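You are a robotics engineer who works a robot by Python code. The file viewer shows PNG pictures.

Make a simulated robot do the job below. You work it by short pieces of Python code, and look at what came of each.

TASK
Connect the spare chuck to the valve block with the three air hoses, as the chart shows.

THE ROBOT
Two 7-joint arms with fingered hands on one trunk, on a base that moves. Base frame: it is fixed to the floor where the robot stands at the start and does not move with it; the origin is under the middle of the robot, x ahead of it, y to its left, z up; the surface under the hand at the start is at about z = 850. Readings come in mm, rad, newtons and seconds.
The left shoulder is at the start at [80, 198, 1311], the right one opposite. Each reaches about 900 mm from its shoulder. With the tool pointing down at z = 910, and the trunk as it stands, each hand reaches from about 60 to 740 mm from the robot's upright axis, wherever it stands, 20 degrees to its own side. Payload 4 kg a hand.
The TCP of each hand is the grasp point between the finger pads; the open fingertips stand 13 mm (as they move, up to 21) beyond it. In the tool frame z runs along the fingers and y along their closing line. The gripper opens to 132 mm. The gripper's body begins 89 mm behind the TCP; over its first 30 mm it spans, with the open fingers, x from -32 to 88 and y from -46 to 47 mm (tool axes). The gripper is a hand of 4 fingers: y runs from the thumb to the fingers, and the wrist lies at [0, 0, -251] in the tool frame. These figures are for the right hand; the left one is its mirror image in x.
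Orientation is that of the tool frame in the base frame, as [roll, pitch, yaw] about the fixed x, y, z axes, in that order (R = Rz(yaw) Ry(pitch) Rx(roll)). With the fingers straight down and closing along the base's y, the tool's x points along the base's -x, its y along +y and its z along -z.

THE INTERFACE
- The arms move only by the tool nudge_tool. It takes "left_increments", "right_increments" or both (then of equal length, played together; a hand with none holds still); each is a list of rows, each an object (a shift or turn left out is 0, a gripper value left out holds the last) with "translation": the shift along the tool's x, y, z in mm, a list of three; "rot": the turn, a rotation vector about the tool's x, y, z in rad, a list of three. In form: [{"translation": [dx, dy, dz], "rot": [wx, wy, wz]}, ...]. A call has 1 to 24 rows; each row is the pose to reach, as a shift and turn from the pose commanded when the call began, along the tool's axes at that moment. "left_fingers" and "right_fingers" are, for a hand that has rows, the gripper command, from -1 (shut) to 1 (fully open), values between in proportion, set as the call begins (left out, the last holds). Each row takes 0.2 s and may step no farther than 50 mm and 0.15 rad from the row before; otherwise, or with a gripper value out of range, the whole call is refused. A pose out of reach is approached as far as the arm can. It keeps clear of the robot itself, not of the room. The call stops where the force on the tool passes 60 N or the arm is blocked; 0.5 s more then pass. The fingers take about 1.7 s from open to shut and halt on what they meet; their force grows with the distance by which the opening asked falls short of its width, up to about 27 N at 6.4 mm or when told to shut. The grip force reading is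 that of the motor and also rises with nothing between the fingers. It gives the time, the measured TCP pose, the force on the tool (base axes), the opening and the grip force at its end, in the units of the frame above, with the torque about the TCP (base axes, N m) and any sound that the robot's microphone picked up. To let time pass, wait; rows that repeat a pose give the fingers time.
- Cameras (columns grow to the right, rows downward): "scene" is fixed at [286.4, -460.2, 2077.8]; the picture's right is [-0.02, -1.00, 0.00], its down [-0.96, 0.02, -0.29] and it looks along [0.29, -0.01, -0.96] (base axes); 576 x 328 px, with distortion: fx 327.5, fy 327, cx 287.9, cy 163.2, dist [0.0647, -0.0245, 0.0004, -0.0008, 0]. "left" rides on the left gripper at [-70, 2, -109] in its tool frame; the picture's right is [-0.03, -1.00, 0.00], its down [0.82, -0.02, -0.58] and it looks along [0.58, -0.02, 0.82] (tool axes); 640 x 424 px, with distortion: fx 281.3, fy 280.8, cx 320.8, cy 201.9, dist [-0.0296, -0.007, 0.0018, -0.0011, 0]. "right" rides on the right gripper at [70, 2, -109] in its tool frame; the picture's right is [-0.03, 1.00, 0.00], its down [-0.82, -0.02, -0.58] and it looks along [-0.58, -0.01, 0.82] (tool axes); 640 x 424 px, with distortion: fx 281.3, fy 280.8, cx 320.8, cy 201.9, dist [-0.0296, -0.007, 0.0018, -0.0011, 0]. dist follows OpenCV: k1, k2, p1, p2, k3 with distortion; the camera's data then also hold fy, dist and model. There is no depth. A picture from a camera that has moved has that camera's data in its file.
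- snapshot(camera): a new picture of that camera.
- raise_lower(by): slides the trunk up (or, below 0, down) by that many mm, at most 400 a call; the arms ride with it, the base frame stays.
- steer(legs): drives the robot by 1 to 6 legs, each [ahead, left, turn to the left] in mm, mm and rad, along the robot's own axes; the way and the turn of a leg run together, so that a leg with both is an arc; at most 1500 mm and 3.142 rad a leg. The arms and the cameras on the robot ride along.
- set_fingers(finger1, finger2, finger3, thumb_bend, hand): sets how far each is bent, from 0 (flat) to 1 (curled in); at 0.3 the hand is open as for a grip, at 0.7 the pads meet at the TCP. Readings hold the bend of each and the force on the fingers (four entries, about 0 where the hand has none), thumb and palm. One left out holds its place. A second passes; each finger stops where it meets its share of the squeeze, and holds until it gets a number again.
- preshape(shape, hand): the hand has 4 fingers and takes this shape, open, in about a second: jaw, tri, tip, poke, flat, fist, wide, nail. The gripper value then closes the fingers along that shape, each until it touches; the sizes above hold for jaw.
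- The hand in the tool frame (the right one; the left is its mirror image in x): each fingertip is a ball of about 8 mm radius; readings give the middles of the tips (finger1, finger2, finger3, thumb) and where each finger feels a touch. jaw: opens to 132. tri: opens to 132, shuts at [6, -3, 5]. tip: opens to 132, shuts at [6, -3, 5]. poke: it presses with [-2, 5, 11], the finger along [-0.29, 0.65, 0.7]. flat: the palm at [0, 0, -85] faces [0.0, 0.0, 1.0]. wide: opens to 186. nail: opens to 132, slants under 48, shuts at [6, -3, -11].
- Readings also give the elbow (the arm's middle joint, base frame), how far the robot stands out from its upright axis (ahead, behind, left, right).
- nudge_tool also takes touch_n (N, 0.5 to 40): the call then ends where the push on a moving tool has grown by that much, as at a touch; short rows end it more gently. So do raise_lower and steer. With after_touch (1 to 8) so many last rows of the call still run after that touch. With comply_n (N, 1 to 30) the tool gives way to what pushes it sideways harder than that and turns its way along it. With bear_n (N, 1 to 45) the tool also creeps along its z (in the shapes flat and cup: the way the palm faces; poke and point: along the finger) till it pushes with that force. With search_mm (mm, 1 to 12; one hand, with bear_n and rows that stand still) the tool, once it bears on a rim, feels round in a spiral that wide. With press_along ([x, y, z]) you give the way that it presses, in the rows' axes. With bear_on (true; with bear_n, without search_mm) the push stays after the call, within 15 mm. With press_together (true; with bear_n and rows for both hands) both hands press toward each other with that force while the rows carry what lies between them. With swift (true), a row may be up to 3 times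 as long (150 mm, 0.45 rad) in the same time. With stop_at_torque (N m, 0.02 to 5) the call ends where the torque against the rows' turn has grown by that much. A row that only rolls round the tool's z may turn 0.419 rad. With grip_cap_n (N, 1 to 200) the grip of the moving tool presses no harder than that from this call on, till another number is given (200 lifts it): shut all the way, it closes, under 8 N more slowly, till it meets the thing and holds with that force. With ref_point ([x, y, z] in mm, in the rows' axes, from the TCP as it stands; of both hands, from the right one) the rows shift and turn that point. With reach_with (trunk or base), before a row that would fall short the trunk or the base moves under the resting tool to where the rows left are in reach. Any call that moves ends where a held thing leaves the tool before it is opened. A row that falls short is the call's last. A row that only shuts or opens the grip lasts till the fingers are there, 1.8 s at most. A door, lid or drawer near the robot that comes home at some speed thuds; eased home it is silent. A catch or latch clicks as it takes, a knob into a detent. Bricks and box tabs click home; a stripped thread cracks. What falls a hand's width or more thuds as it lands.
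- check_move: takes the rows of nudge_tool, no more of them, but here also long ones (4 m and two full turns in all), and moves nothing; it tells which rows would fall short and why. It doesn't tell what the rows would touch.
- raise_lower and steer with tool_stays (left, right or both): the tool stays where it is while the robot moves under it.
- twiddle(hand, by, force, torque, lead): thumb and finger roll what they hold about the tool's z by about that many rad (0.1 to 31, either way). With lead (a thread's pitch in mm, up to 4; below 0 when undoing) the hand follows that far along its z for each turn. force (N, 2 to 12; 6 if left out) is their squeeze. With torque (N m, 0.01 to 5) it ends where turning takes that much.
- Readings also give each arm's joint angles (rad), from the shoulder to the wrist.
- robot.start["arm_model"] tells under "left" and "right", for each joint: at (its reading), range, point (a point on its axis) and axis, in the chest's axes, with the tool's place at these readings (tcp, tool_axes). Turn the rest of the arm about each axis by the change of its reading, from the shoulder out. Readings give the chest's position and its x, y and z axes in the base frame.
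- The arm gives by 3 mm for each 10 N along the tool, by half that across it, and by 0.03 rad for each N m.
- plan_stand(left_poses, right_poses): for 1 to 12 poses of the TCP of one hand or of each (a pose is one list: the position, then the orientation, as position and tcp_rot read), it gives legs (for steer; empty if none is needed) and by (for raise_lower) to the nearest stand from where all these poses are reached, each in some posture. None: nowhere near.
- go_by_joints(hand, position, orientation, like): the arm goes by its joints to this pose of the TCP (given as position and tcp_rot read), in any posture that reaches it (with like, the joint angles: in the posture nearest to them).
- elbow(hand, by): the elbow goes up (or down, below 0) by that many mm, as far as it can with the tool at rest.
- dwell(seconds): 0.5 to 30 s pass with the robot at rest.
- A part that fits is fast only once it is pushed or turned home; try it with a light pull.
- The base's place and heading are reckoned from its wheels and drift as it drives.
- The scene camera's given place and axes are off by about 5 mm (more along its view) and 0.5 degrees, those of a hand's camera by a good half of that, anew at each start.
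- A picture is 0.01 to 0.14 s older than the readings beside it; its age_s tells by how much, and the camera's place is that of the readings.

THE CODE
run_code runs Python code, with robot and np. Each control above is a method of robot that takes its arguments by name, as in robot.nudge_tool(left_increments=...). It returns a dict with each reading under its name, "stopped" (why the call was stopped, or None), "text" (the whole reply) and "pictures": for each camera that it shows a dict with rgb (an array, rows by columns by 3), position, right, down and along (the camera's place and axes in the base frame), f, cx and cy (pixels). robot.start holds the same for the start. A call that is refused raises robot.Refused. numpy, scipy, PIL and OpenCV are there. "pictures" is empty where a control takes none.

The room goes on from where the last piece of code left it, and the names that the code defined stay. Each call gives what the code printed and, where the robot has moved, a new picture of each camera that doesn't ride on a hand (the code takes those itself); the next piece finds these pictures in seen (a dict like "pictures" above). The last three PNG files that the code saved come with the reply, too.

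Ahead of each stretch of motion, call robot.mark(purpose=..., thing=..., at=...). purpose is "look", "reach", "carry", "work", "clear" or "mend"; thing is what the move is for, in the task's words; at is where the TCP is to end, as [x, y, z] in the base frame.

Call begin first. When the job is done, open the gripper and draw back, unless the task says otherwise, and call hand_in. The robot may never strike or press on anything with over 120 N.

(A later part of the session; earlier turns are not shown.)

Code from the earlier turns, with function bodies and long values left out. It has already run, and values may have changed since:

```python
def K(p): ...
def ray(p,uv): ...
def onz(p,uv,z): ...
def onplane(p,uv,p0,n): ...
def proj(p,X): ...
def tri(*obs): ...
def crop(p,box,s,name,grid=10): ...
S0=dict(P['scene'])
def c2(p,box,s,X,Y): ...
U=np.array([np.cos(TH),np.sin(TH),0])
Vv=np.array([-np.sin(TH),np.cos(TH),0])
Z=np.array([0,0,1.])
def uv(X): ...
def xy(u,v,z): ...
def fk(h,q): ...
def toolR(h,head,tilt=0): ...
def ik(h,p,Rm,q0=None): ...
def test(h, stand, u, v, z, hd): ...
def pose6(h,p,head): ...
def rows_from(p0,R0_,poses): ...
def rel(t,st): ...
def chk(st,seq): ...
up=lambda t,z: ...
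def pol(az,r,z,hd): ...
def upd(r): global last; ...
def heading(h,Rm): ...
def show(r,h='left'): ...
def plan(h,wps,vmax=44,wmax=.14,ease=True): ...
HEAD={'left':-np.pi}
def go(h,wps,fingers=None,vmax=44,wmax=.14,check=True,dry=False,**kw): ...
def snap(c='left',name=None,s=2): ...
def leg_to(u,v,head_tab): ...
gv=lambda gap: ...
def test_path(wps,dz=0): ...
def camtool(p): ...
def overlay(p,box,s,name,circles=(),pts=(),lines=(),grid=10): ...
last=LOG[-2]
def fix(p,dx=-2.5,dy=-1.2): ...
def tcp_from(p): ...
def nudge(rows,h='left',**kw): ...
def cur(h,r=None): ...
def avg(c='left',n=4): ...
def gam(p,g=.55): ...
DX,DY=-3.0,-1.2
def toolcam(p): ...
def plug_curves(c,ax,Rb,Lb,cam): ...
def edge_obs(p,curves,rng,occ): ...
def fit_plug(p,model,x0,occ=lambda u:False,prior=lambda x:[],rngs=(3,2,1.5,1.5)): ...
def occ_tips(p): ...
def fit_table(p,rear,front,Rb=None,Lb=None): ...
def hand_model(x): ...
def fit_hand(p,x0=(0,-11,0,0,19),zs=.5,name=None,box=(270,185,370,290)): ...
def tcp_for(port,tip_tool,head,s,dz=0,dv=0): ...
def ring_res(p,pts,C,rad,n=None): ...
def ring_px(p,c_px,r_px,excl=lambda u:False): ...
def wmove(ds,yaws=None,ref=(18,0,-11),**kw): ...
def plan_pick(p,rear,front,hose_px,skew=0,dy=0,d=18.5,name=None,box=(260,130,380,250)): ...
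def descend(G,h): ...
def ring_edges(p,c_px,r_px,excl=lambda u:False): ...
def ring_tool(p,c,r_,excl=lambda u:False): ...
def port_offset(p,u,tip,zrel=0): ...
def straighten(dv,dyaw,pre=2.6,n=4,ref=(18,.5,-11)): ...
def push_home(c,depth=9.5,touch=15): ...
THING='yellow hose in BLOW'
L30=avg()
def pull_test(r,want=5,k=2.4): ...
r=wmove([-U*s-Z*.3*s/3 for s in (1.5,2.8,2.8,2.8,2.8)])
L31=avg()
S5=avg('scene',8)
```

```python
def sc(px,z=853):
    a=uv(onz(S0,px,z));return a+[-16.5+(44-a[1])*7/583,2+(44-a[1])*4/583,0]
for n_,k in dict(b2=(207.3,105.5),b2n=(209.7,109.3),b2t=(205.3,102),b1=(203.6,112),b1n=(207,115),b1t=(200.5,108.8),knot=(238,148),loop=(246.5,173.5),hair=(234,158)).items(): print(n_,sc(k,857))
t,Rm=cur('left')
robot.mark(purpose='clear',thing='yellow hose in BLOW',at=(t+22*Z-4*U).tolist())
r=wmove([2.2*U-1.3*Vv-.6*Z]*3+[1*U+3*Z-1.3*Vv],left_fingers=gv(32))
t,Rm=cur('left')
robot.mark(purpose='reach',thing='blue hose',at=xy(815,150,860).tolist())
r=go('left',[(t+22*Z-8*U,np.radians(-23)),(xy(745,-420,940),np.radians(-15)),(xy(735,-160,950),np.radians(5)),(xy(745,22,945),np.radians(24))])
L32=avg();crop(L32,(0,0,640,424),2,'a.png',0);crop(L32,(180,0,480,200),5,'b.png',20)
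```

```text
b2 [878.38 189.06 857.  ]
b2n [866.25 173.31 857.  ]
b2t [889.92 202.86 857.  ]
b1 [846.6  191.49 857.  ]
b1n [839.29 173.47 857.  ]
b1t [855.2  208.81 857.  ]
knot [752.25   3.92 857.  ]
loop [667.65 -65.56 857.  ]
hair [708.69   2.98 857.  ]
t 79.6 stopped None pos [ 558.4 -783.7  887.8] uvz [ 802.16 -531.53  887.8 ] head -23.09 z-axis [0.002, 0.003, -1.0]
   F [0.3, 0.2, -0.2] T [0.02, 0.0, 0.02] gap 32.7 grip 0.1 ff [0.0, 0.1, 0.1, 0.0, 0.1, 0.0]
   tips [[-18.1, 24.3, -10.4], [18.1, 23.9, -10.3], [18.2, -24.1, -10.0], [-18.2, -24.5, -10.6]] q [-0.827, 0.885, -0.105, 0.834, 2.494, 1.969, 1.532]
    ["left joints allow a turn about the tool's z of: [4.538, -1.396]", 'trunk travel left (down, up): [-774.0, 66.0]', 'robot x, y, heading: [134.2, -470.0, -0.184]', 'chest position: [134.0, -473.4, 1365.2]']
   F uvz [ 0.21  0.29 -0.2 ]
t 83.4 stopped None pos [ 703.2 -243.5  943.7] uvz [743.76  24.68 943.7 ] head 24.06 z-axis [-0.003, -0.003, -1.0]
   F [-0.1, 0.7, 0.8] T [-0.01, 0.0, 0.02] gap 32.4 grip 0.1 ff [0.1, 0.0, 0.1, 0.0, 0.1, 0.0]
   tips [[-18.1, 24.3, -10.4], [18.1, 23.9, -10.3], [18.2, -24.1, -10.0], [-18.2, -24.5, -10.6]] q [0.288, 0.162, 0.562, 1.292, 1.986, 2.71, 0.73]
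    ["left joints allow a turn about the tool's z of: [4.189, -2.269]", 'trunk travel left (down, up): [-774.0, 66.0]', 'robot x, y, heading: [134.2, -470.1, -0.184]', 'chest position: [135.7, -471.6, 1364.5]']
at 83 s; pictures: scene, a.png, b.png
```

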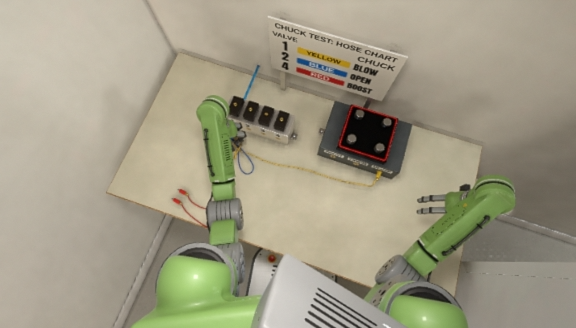

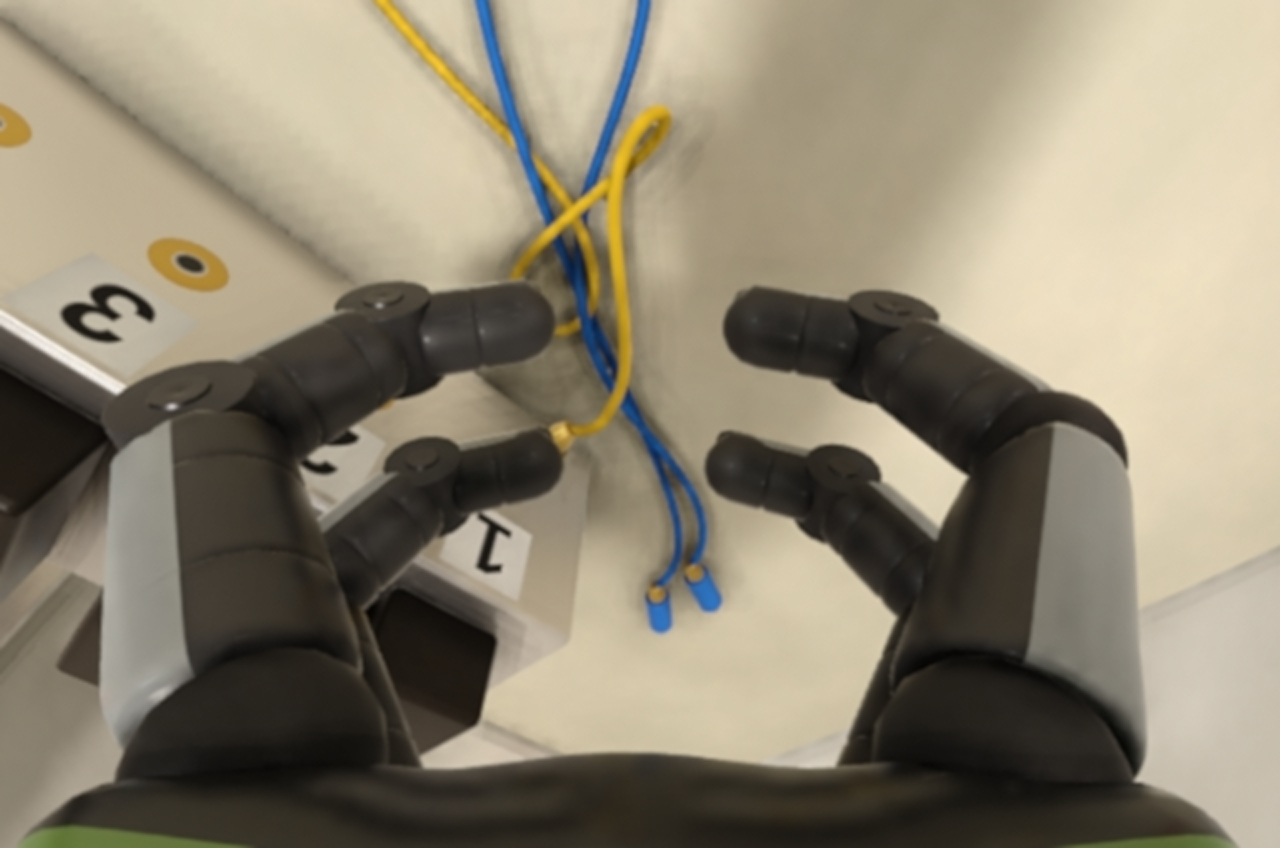

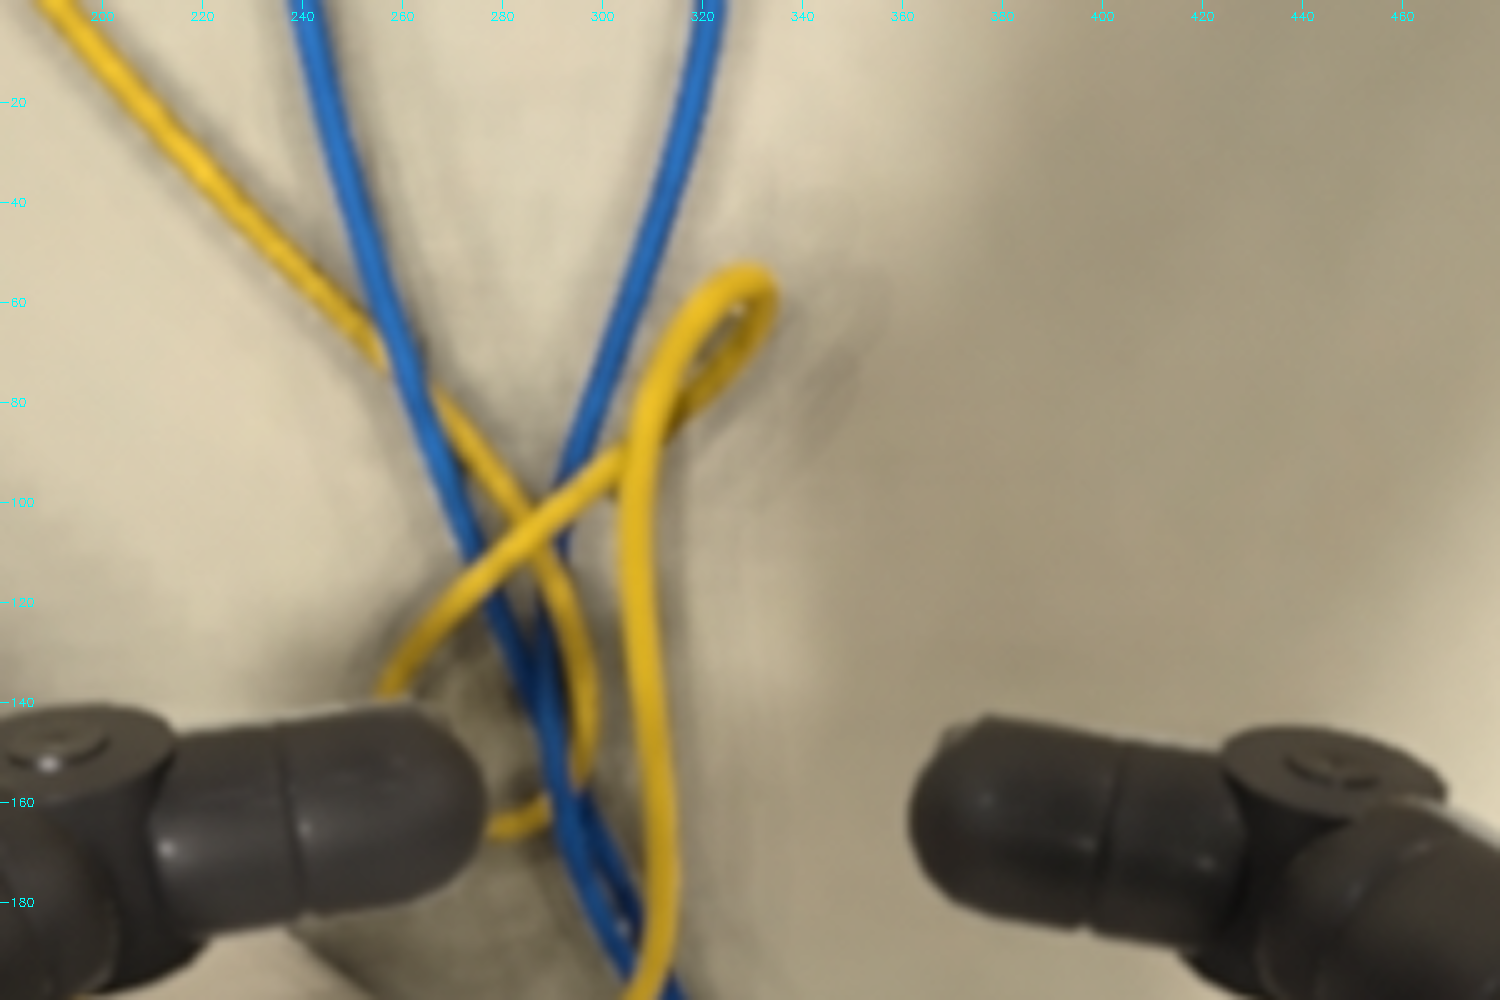

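```python
robot.mark(purpose='reach',thing='blue hose, its bight',at=xy(669,-66,848).tolist())
r=go('left',[(xy(690,-40,925),np.radians(21)),(xy(669,-66,888),np.radians(19))],fingers=gv(2),vmax=25,grip_cap_n=5)
L33=avg();crop(L33,(0,0,640,424),2,'a.png',0);crop(L33,(220,100,440,330),5,'b.png',20)
```

```text
t 85.3 stopped None pos [ 602.8 -303.6  888.5] uvz [671.56 -67.41 888.5 ] head 18.85 z-axis [0.001, -0.001, -1.0]
   F [0.0, 0.0, 1.0] T [0.04, 0.0, 0.02] gap 0.2 grip 4.6 ff [0.0, 0.1, 0.1, 0.0, 0.0, 0.0]
   tips [[-18.1, 6.6, -10.6], [17.6, 5.1, -10.3], [18.0, -7.9, -10.7], [-18.4, -8.3, -9.5]] q [0.15, -0.166, 0.489, 1.66, 2.065, 2.62, 0.853]
    ["left joints allow a turn about the tool's z of: [4.189, -2.269]", 'trunk travel left (down, up): [-774.0, 66.0]', 'robot x, y, heading: [134.2, -470.1, -0.184]', 'chest position: [135.2, -471.6, 1364.5]']
at 85 s; pictures: scene, a.png, b.png
```

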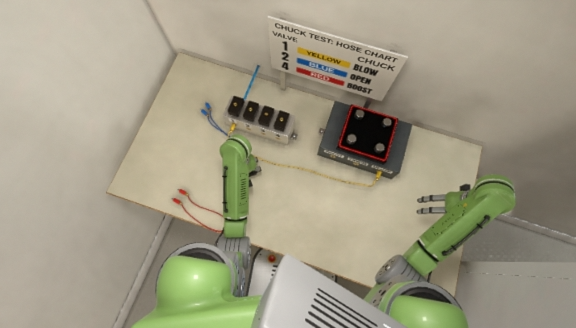

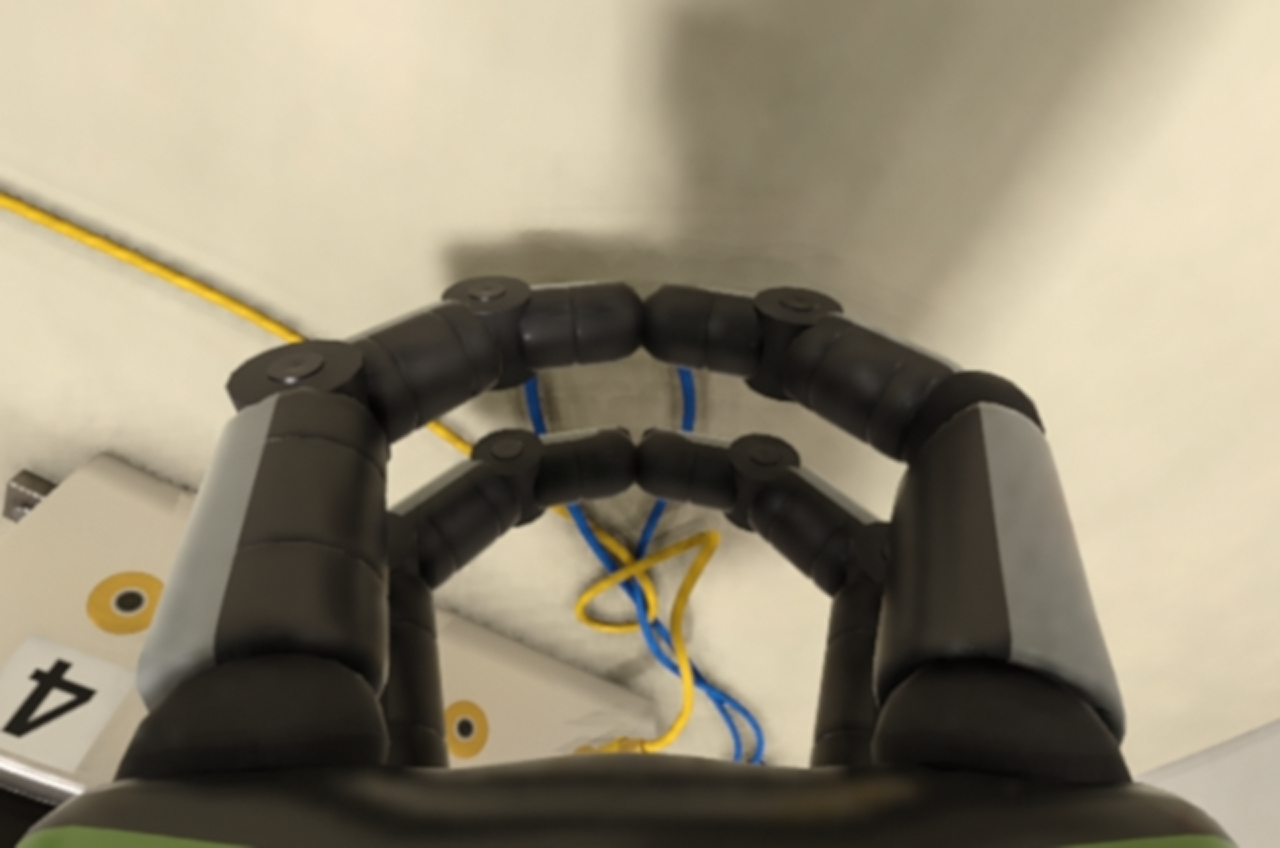

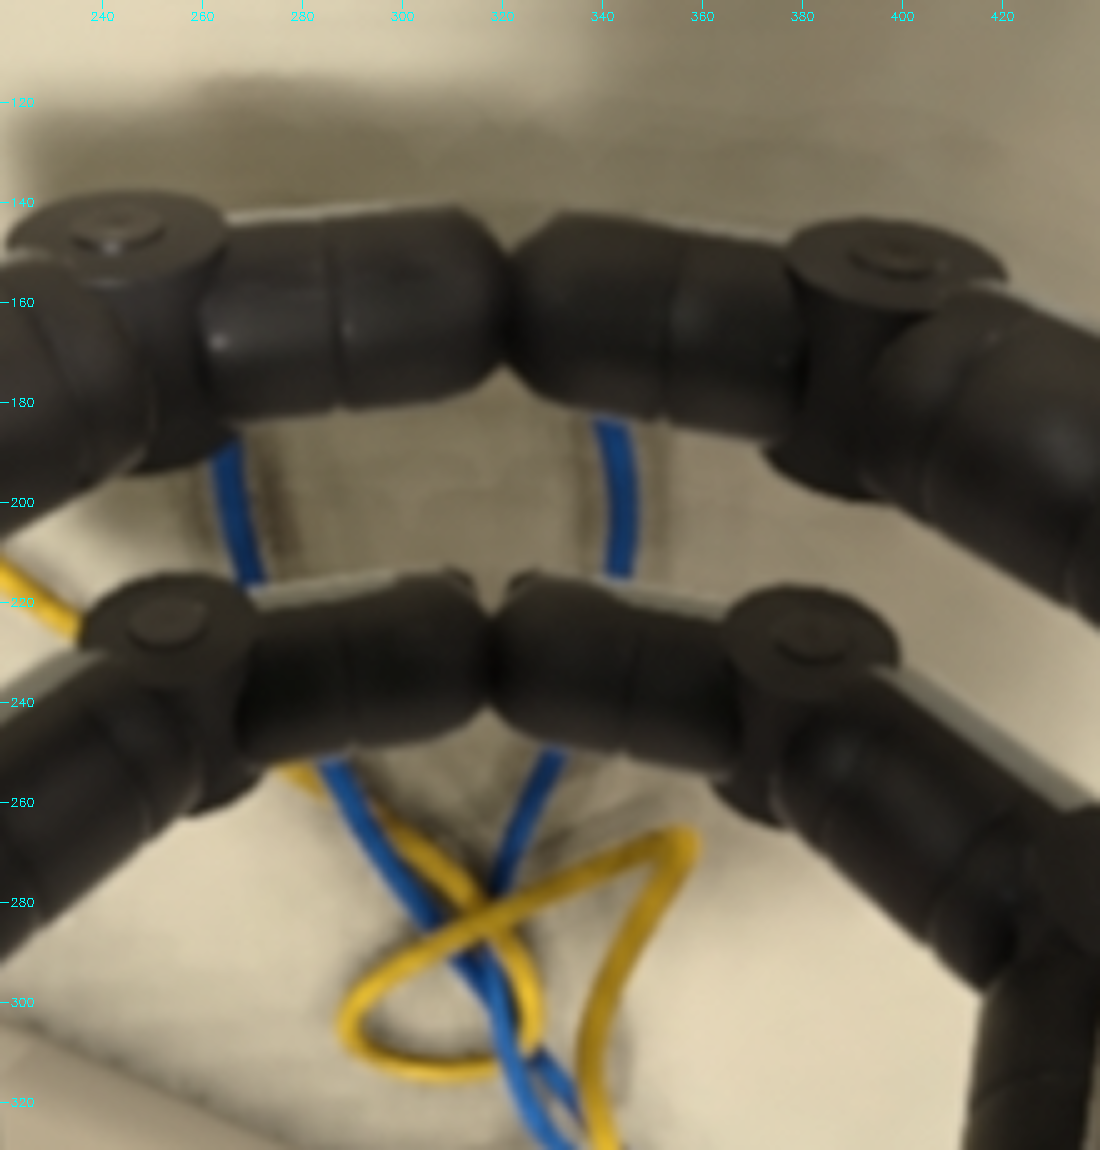

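```python
q=fix(L33,DX,DY);t,Rm=L33['tcp']
print([(Rm.T@(onz(q,k,852)-t)).round(1)[:2].tolist() for k in [(265,190),(270,214),(342,185),(344,200),(343.5,213)]])
h=HEAD['left'];G=t+Rm@np.array([4,7.5,0])
r=go('left',[(np.r_[G[:2],868],h),(np.r_[G[:2],844],h)],vmax=5,touch_n=2.5)
L34=avg();print(uv(L34['tcp'][0]));crop(L34,(220,100,440,330),5,'b.png',20)
```

```text
[[25.4, 32.4], [44.1, 30.7], [20.6, -14.6], [31.7, -16.7], [42.0, -17.1]]
t 88.1 stopped stopped in row 11 (left hand): the force on the tool changed by as much as was asked; the commanded pose now lies on the row's line, as far along as the tool got pos [ 609.5 -308.7  849.1] uvz [679.65 -69.77 849.1 ] head 18.85 z-axis [0.001, -0.001, -1.0]
   F [-0.4, -0.8, 0.5] T [0.01, -0.02, -0.02] gap 0.2 grip 5.0 ff [0.0, 0.0, 0.0, 0.1, 0.0, 0.0]
   tips [[-17.7, 4.6, -11.9], [17.6, 5.1, -10.3], [18.2, -6.0, -9.7], [-17.9, -8.2, -11.3]] q [0.136, -0.091, 0.328, 1.639, 2.238, 2.395, 1.042]
    ["left joints allow a turn about the tool's z of: [4.189, -1.92]", 'trunk travel left (down, up): [-774.0, 66.0]', 'robot x, y, heading: [134.2, -470.1, -0.184]', 'chest position: [135.3, -471.5, 1364.5]', "stopped in row 11 (left hand): the force on the tool changed by as much as was asked; the commanded pose now lies on the row's line, as far along as the tool got"]
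[679.05 -69.49 847.49]
at 88 s; pictures: scene, b.png
```

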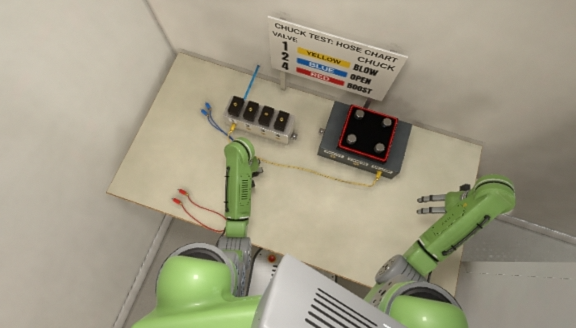

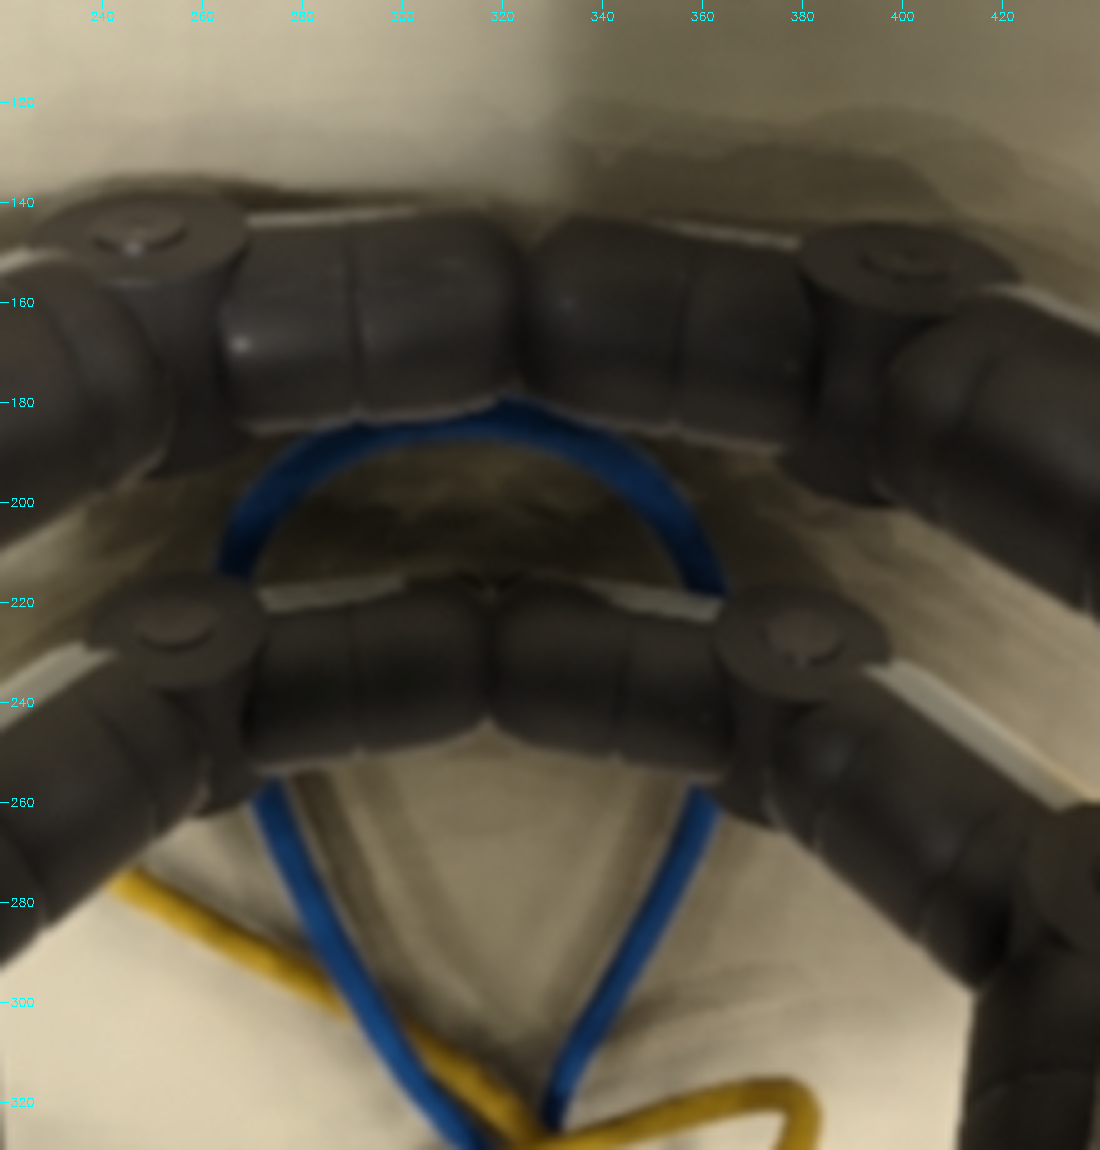

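```python
t,Rm=cur('left');zz=t[2]+.3
robot.mark(purpose='work',thing='blue hose, drawn free of the yellow one',at=xy(565,-185,zz).tolist())
r=go('left',[(xy(620,-119,zz),np.radians(22)),(xy(565,-185,zz),np.radians(32))],vmax=17)
L35=avg();print(uv(L35['tcp'][0]));crop(L35,(0,0,640,424),2,'a.png',0)
S6=avg('scene',4);crop(S6,(185,100,305,220),9,'b.png')
```

```text
t 90.9 stopped None pos [ 463.2 -375.4  847.2] uvz [ 566.97 -184.47  847.2 ] head 32.09 z-axis [-0.002, 0.002, -1.0]
   F [1.3, 0.7, 1.0] T [0.0, -0.02, -0.01] gap 0.2 grip 5.1 ff [0.1, 0.0, 0.0, 0.0, 0.0, 0.1]
   tips [[-17.7, 4.6, -11.9], [17.6, 5.1, -10.3], [18.2, -6.0, -9.7], [-17.9, -8.2, -11.3]] q [-0.194, -0.466, 0.279, 2.061, 2.232, 2.395, 1.6]
    ["left joints allow a turn about the tool's z of: [4.712, -1.396]", 'trunk travel left (down, up): [-774.0, 66.0]', 'robot x, y, heading: [134.2, -470.1, -0.184]', 'chest position: [134.0, -471.9, 1364.3]']
[ 565.49 -183.89  847.99]
at 91 s; pictures: scene, a.png, b.png
```

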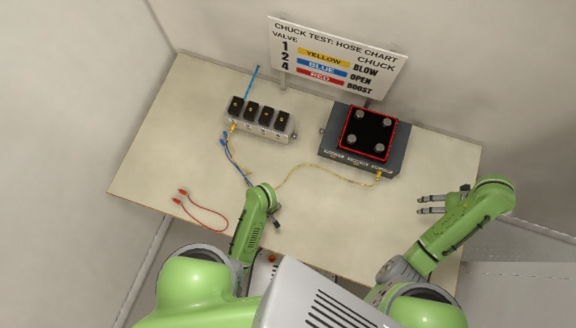

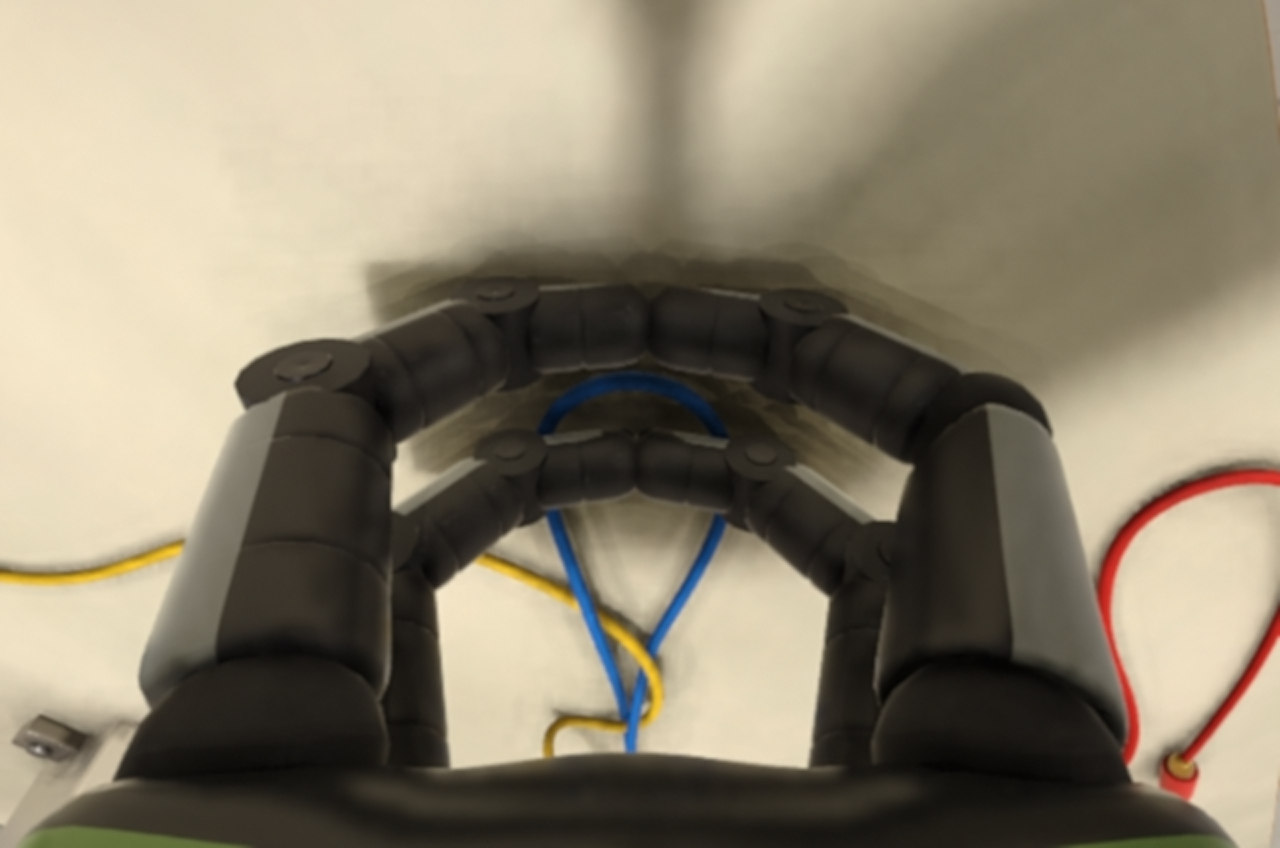

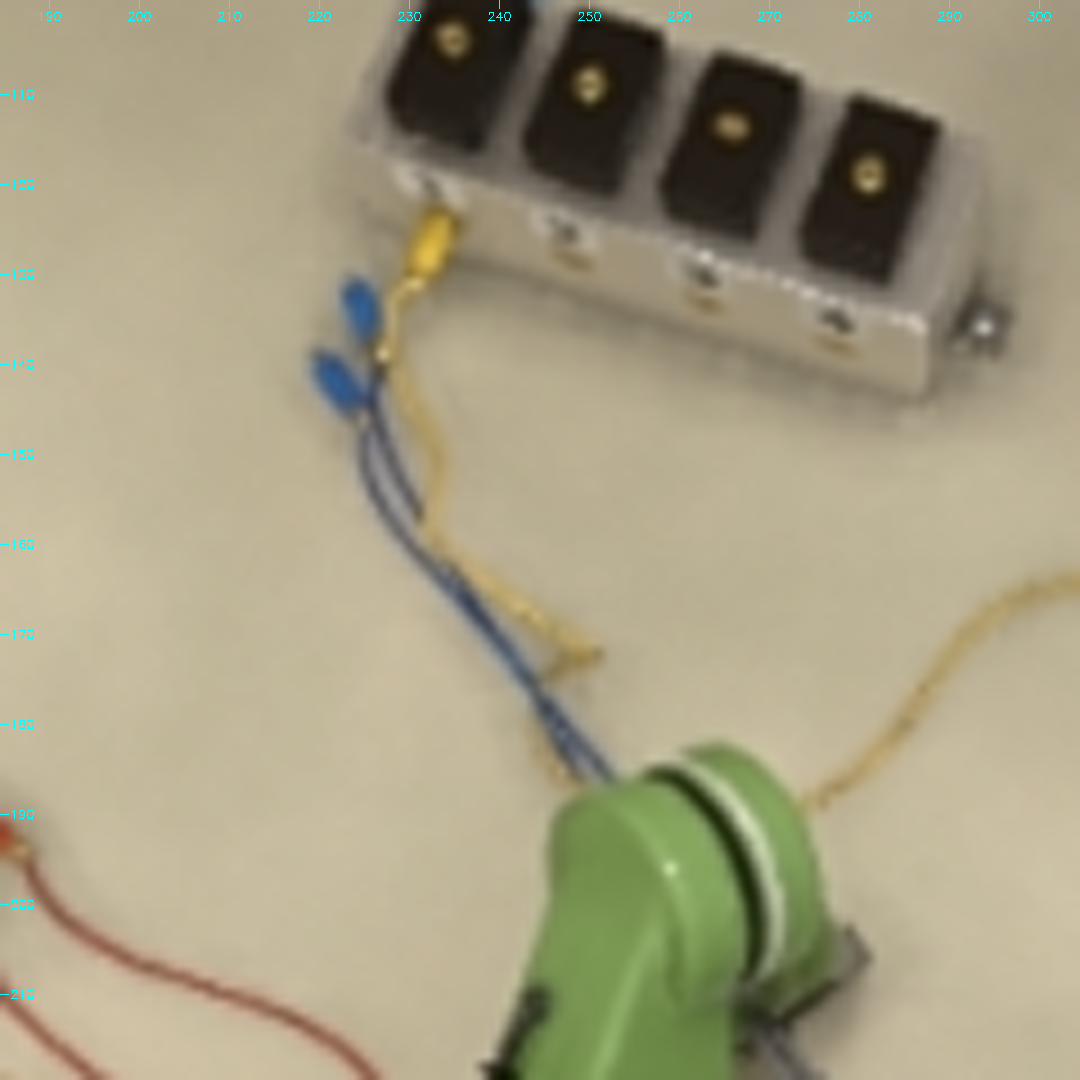

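```python
t,Rm=cur('left');zz=t[2]+.2
robot.mark(purpose='work',thing='blue hose, drawn free of the yellow one',at=xy(505,-370,zz).tolist())
r=go('left',[(xy(530,-260,zz),np.radians(45)),(xy(505,-370,zz),np.radians(52))],vmax=14,touch_n=6)
L36=avg();print(uv(L36['tcp'][0]));crop(L36,(0,0,640,424),2,'a.png',0)
S6=avg('scene',4);crop(S6,(205,110,345,250),8,'b.png')
```

```text
t 99.1 stopped None pos [ 337.5 -528.   847.3] uvz [ 504.3  -371.98  847.3 ] head 51.91 z-axis [0.007, 0.006, -1.0]
   F [1.0, 0.4, 1.8] T [0.0, -0.03, 0.0] gap 0.2 grip 4.6 ff [0.1, 0.0, 0.0, 0.0, 0.0, 0.0]
   tips [[-17.7, 4.6, -11.9], [18.2, 4.4, -10.5], [18.2, -6.0, -9.7], [-17.9, -8.2, -11.3]] q [-1.031, -0.339, 0.178, 2.059, 2.187, 2.447, 2.742]
    ["left joints allow a turn about the tool's z of: [5.934, -0.175]", 'trunk travel left (down, up): [-774.0, 66.0]', 'robot x, y, heading: [134.2, -470.1, -0.184]', 'chest position: [133.8, -472.1, 1364.3]']
[ 504.07 -371.26  846.69]
at 99 s; pictures: scene, a.png, b.png
```

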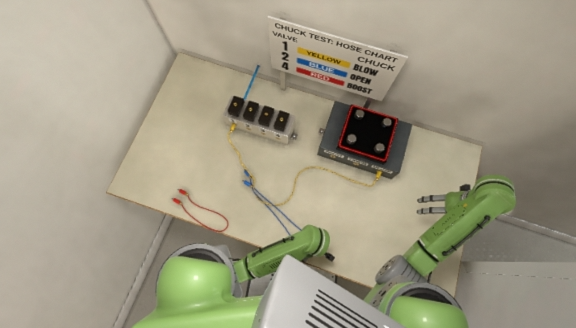

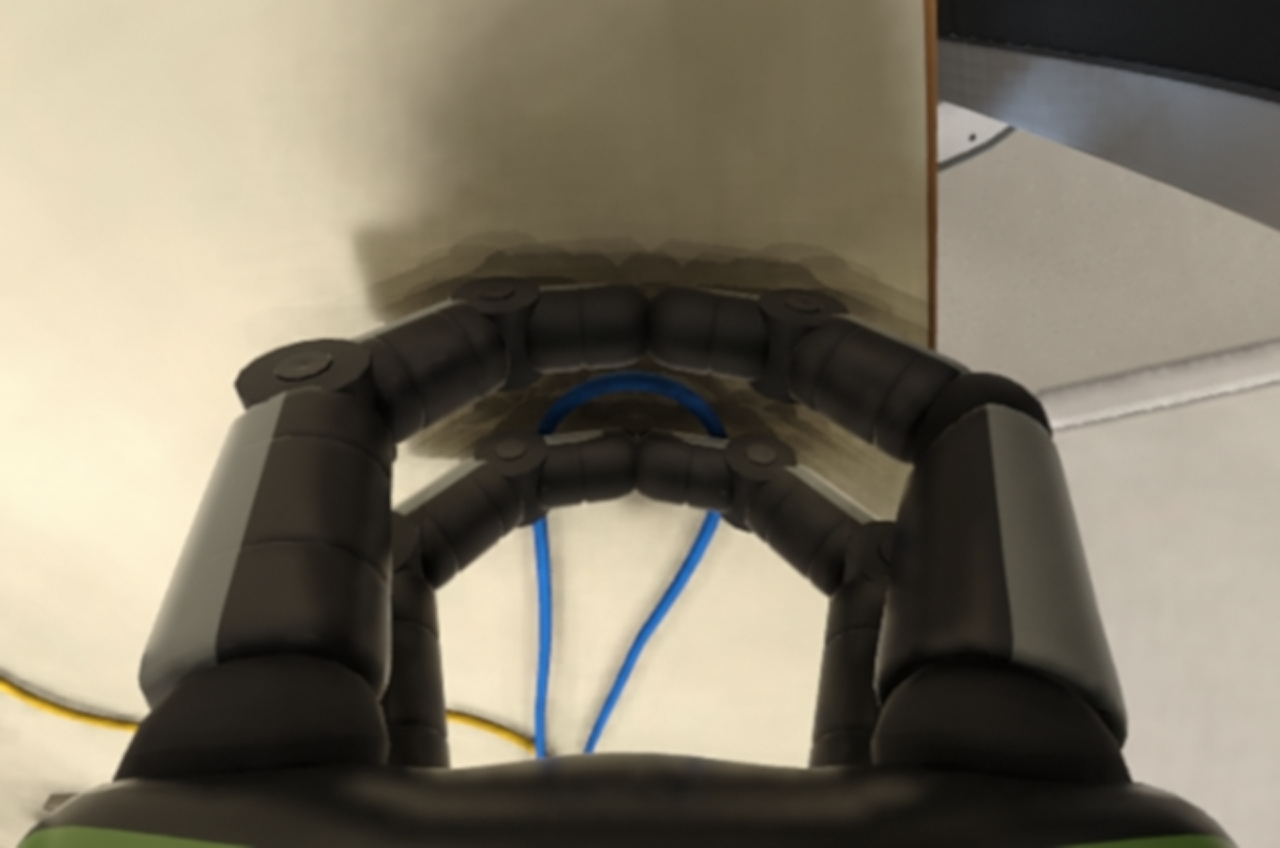

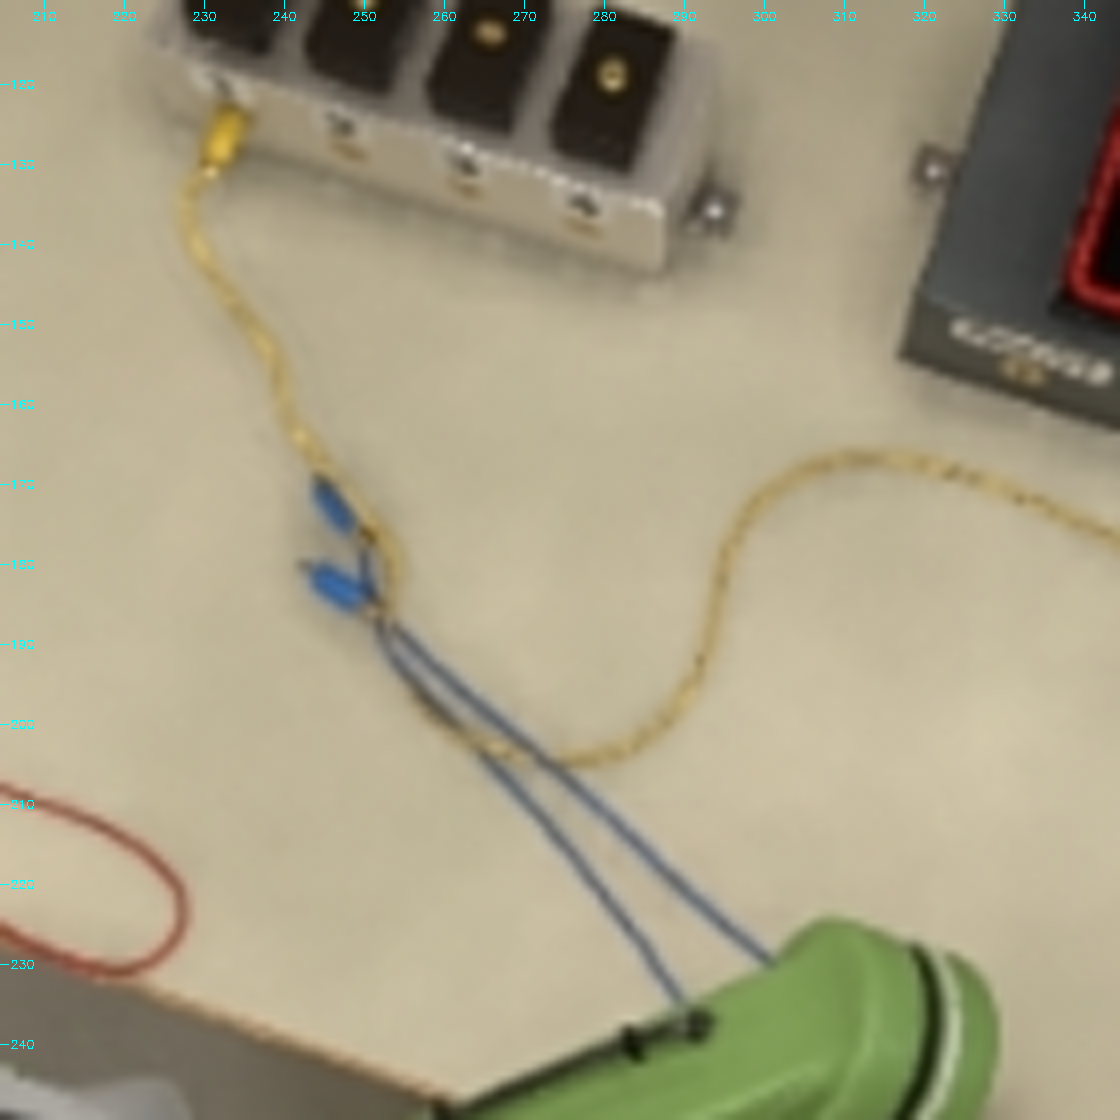

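```python
t,Rm=cur('left');zz=t[2]+.5
for tgt,h in [((500,-570),42),((530,-570),42),((560,-580),45),((590,-600),45),((620,-620),45),((470,-520),38)]:
    print(tgt,test_path([(xy((504+tgt[0])/2,(-371+tgt[1])/2,zz),(52+h)/2),(xy(*tgt,zz),h)]))
print(uv(last['right_elbow']),uv(last['right_position']),uv(last['left_elbow']))
for n_,k in dict(b2=(246,172.7),b1=(246.5,182.7),x1=(252.5,186),x2=(264,203),x3=(273,205),bulge=(283,203),y=(292,192),y2=(296,177),y3=(312,167)).items(): print(n_,sc(k,855))
```

```text
(500, -570) left hand would fall short: row 2 (row 2: the arm would meet the other arm; short by 38.0 mm and 0.035 rad; the last pose is in reach with the trunk moved by 50.0 mm; with reach_with the robot looks f
(530, -570) left hand would fall short: row 2 (row 2: the arm would meet the other arm; short by 18.0 mm and 0.017 rad; the last pose is in reach with the trunk moved by 50.0 mm; with reach_with the robot looks f
(560, -580) every row is in reach
(590, -600) every row is in reach
(620, -620) every row is in reach
(470, -520) every row is in reach
[ 478.09 -606.45 1183.1 ] [ 741.29 -731.53 1036.5 ] [ 304.69 -146.65 1035.1 ]
b2 [670.34 -62.16 855.  ]
b1 [634.38 -78.56 855.  ]
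x1 [ 630.36 -104.68  855.  ]
x2 [ 584.82 -168.81  855.  ]
x3 [ 589.49 -203.03  855.  ]
bulge [ 609.56 -235.53  855.  ]
y [ 660.77 -253.25  855.  ]
y2 [ 721.26 -248.22  855.  ]
y3 [ 780.54 -293.18  855.  ]
at 99 s; pictures: scene
```

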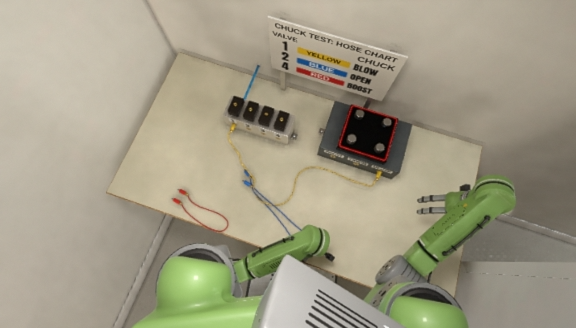

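```python
robot.mark(purpose='work',thing='blue hose, drawn free of the yellow one',at=xy(550,-575,zz).tolist())
r=go('left',[(xy(500,-490,zz),np.radians(47)),(xy(548,-568,zz+.3),np.radians(46))],vmax=14,touch_n=6)
L37=avg();print(uv(L37['tcp'][0]));crop(L37,(0,0,640,424),2,'a.png',0)
S6=avg('scene',4);crop(S6,(215,120,375,260),7,'b.png')
```

```text
t 108.1 stopped None pos [ 308.6 -727.4  849.3] uvz [ 548.78 -568.49  849.3 ] head 45.89 z-axis [-0.007, -0.0, -1.0]
   F [0.6, 0.0, 0.7] T [-0.01, -0.05, 0.01] gap 0.2 grip 4.9 ff [0.0, 0.0, 0.0, 0.0, 0.1, 0.0]
   tips [[-17.7, 4.6, -11.9], [18.2, 4.4, -10.5], [18.2, -6.0, -9.7], [-17.9, -8.2, -11.3]] q [-1.246, 0.258, 0.091, 1.485, 2.297, 2.314, 2.951]
    ["left joints allow a turn about the tool's z of: [6.109, 0.0]", 'trunk travel left (down, up): [-774.0, 66.0]', 'robot x, y, heading: [134.2, -470.1, -0.184]', 'chest position: [133.1, -473.2, 1364.5]']
[ 546.99 -566.84  849.56]
at 108 s; pictures: scene, a.png, b.png
```

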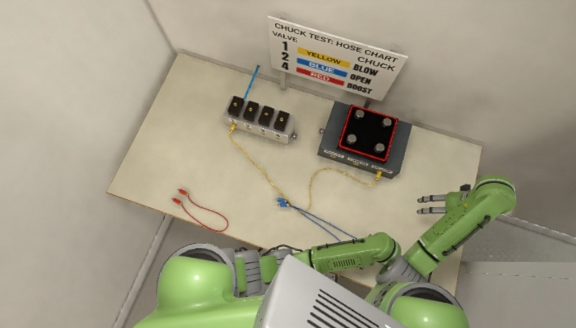

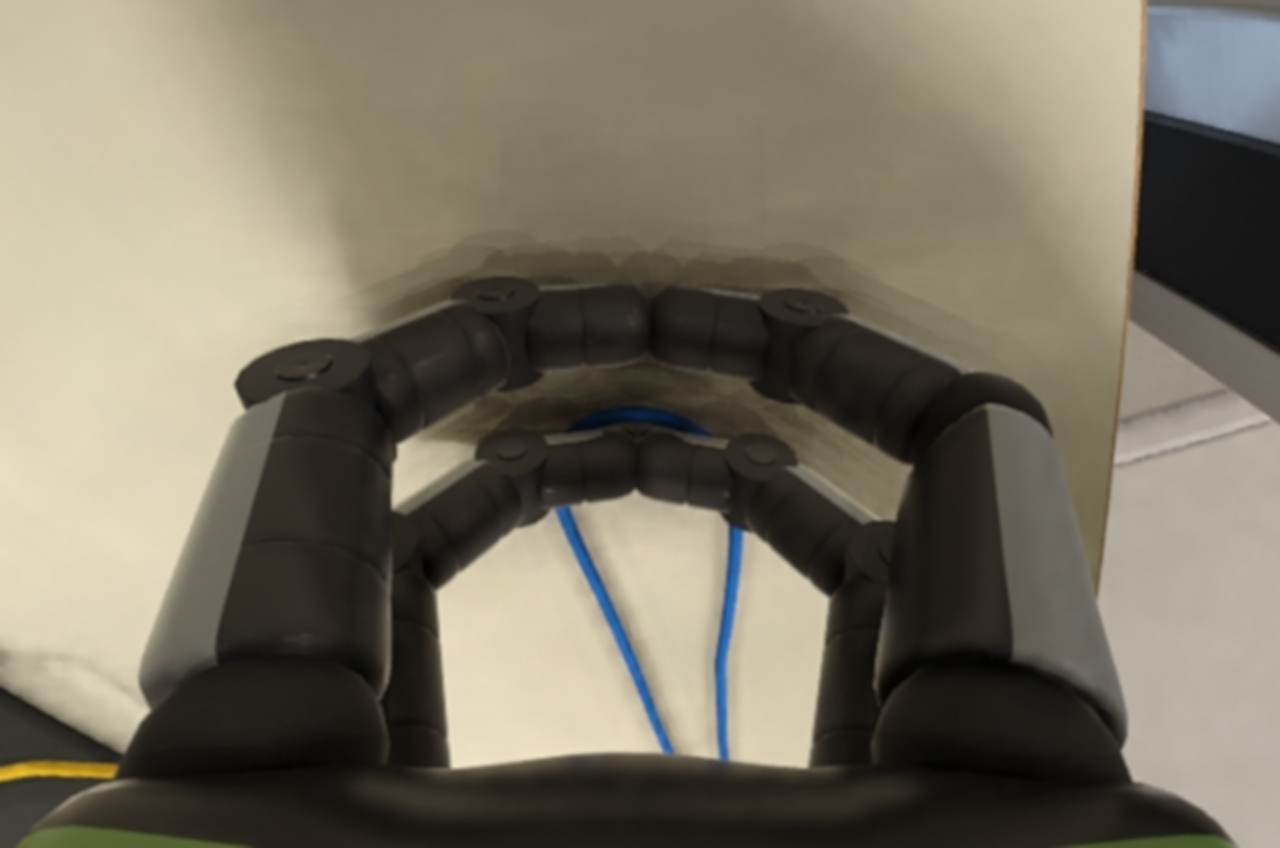

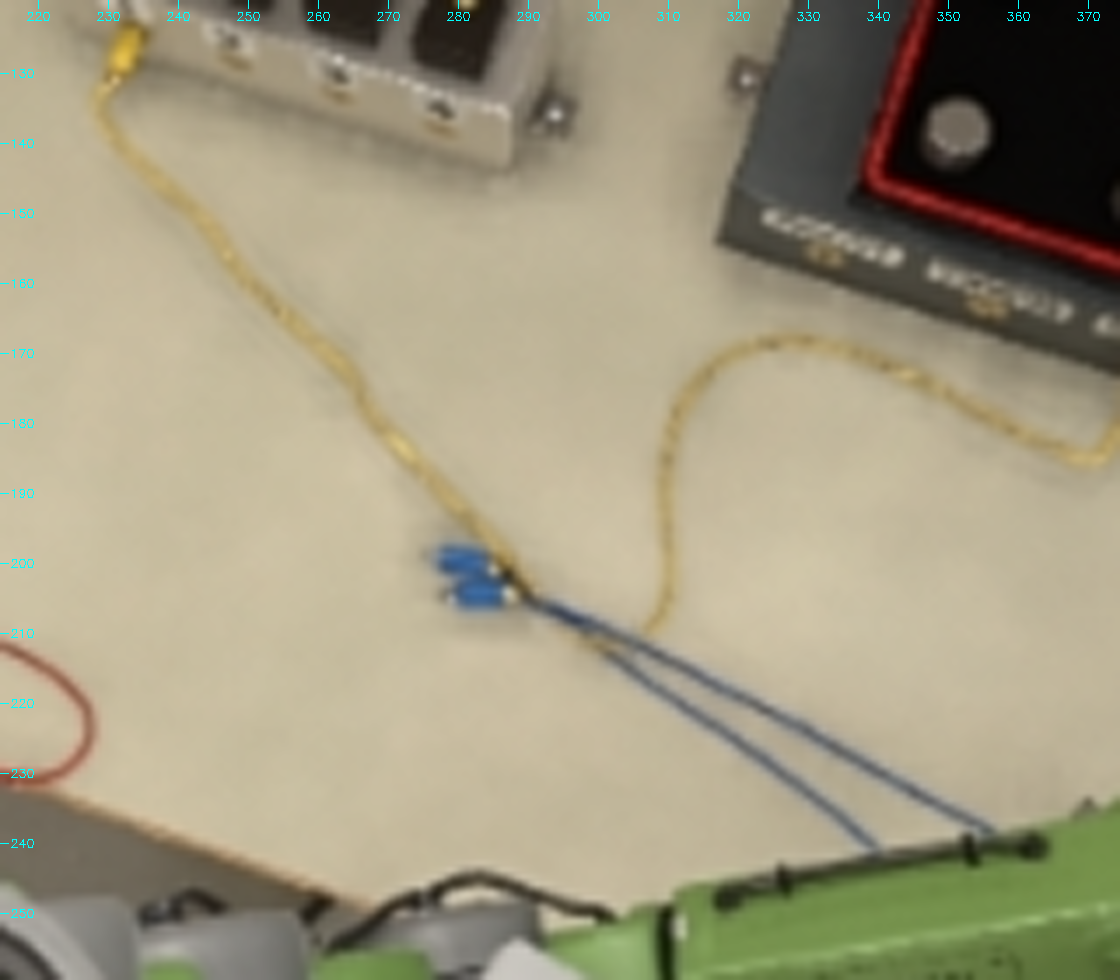

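```python
for n_,k in dict(b2=(280.5,199.5),b1=(283,204.5),x1=(290,205),x3=(306,210.5),Q1=(320,218),Q2=(335,226),Q3=(350,234),P1=(318,224.5),P2=(330,233),y=(310,195)).items(): print(n_,sc(k,855))
t,Rm=cur('left')
Qp=sc((333,225),853);hq=np.radians(48);G=xy(Qp[0],Qp[1],0)+18*toolR('left',hq)[:,0]*0
robot.mark(purpose='reach',thing='blue hose, one strand',at=[G[0],G[1],851])
r=go('left',[(t+np.array([0,0,18])+3*Rm[:,0]*-1,HEAD['left']),(np.r_[G[:2],885],hq)],vmax=25)
L38=avg();print(uv(L38['tcp'][0]));crop(L38,(0,0,640,424),2,'a.png',0);crop(L38,(250,240,430,390),7,'b.png')
```

```text
b2 [ 618.72 -222.23  855.  ]
b1 [ 604.26 -237.45  855.  ]
x1 [ 611.62 -262.63  855.  ]
x3 [ 613.05 -325.29  855.  ]
Q1 [ 604.96 -382.57  855.  ]
Q2 [ 596.59 -442.93  855.  ]
Q3 [ 588.41 -502.24  855.  ]
P1 [ 579.9  -382.96  855.  ]
P2 [ 566.25 -433.26  855.  ]
y [ 673.63 -320.76  855.  ]
NOT RUN left hand would fall short: row 1, 2, 3 (row 1: the arm would meet the other arm; short by 8.0 mm and 0.0 rad; another posture of the arm reaches the last pose; with reach_with the robot looks for a place from which the rows are in reach)
left fingertips at the last pose, as now bent (base frame): [[394.0, -638.0, 895.0], [419.0, -612.0, 894.0], [411.0, -605.0, 894.0], [385.0, -630.0, 895.0]]
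[ 546.99 -566.84  849.56]
at 108 s; pictures: scene, a.png, b.png
```

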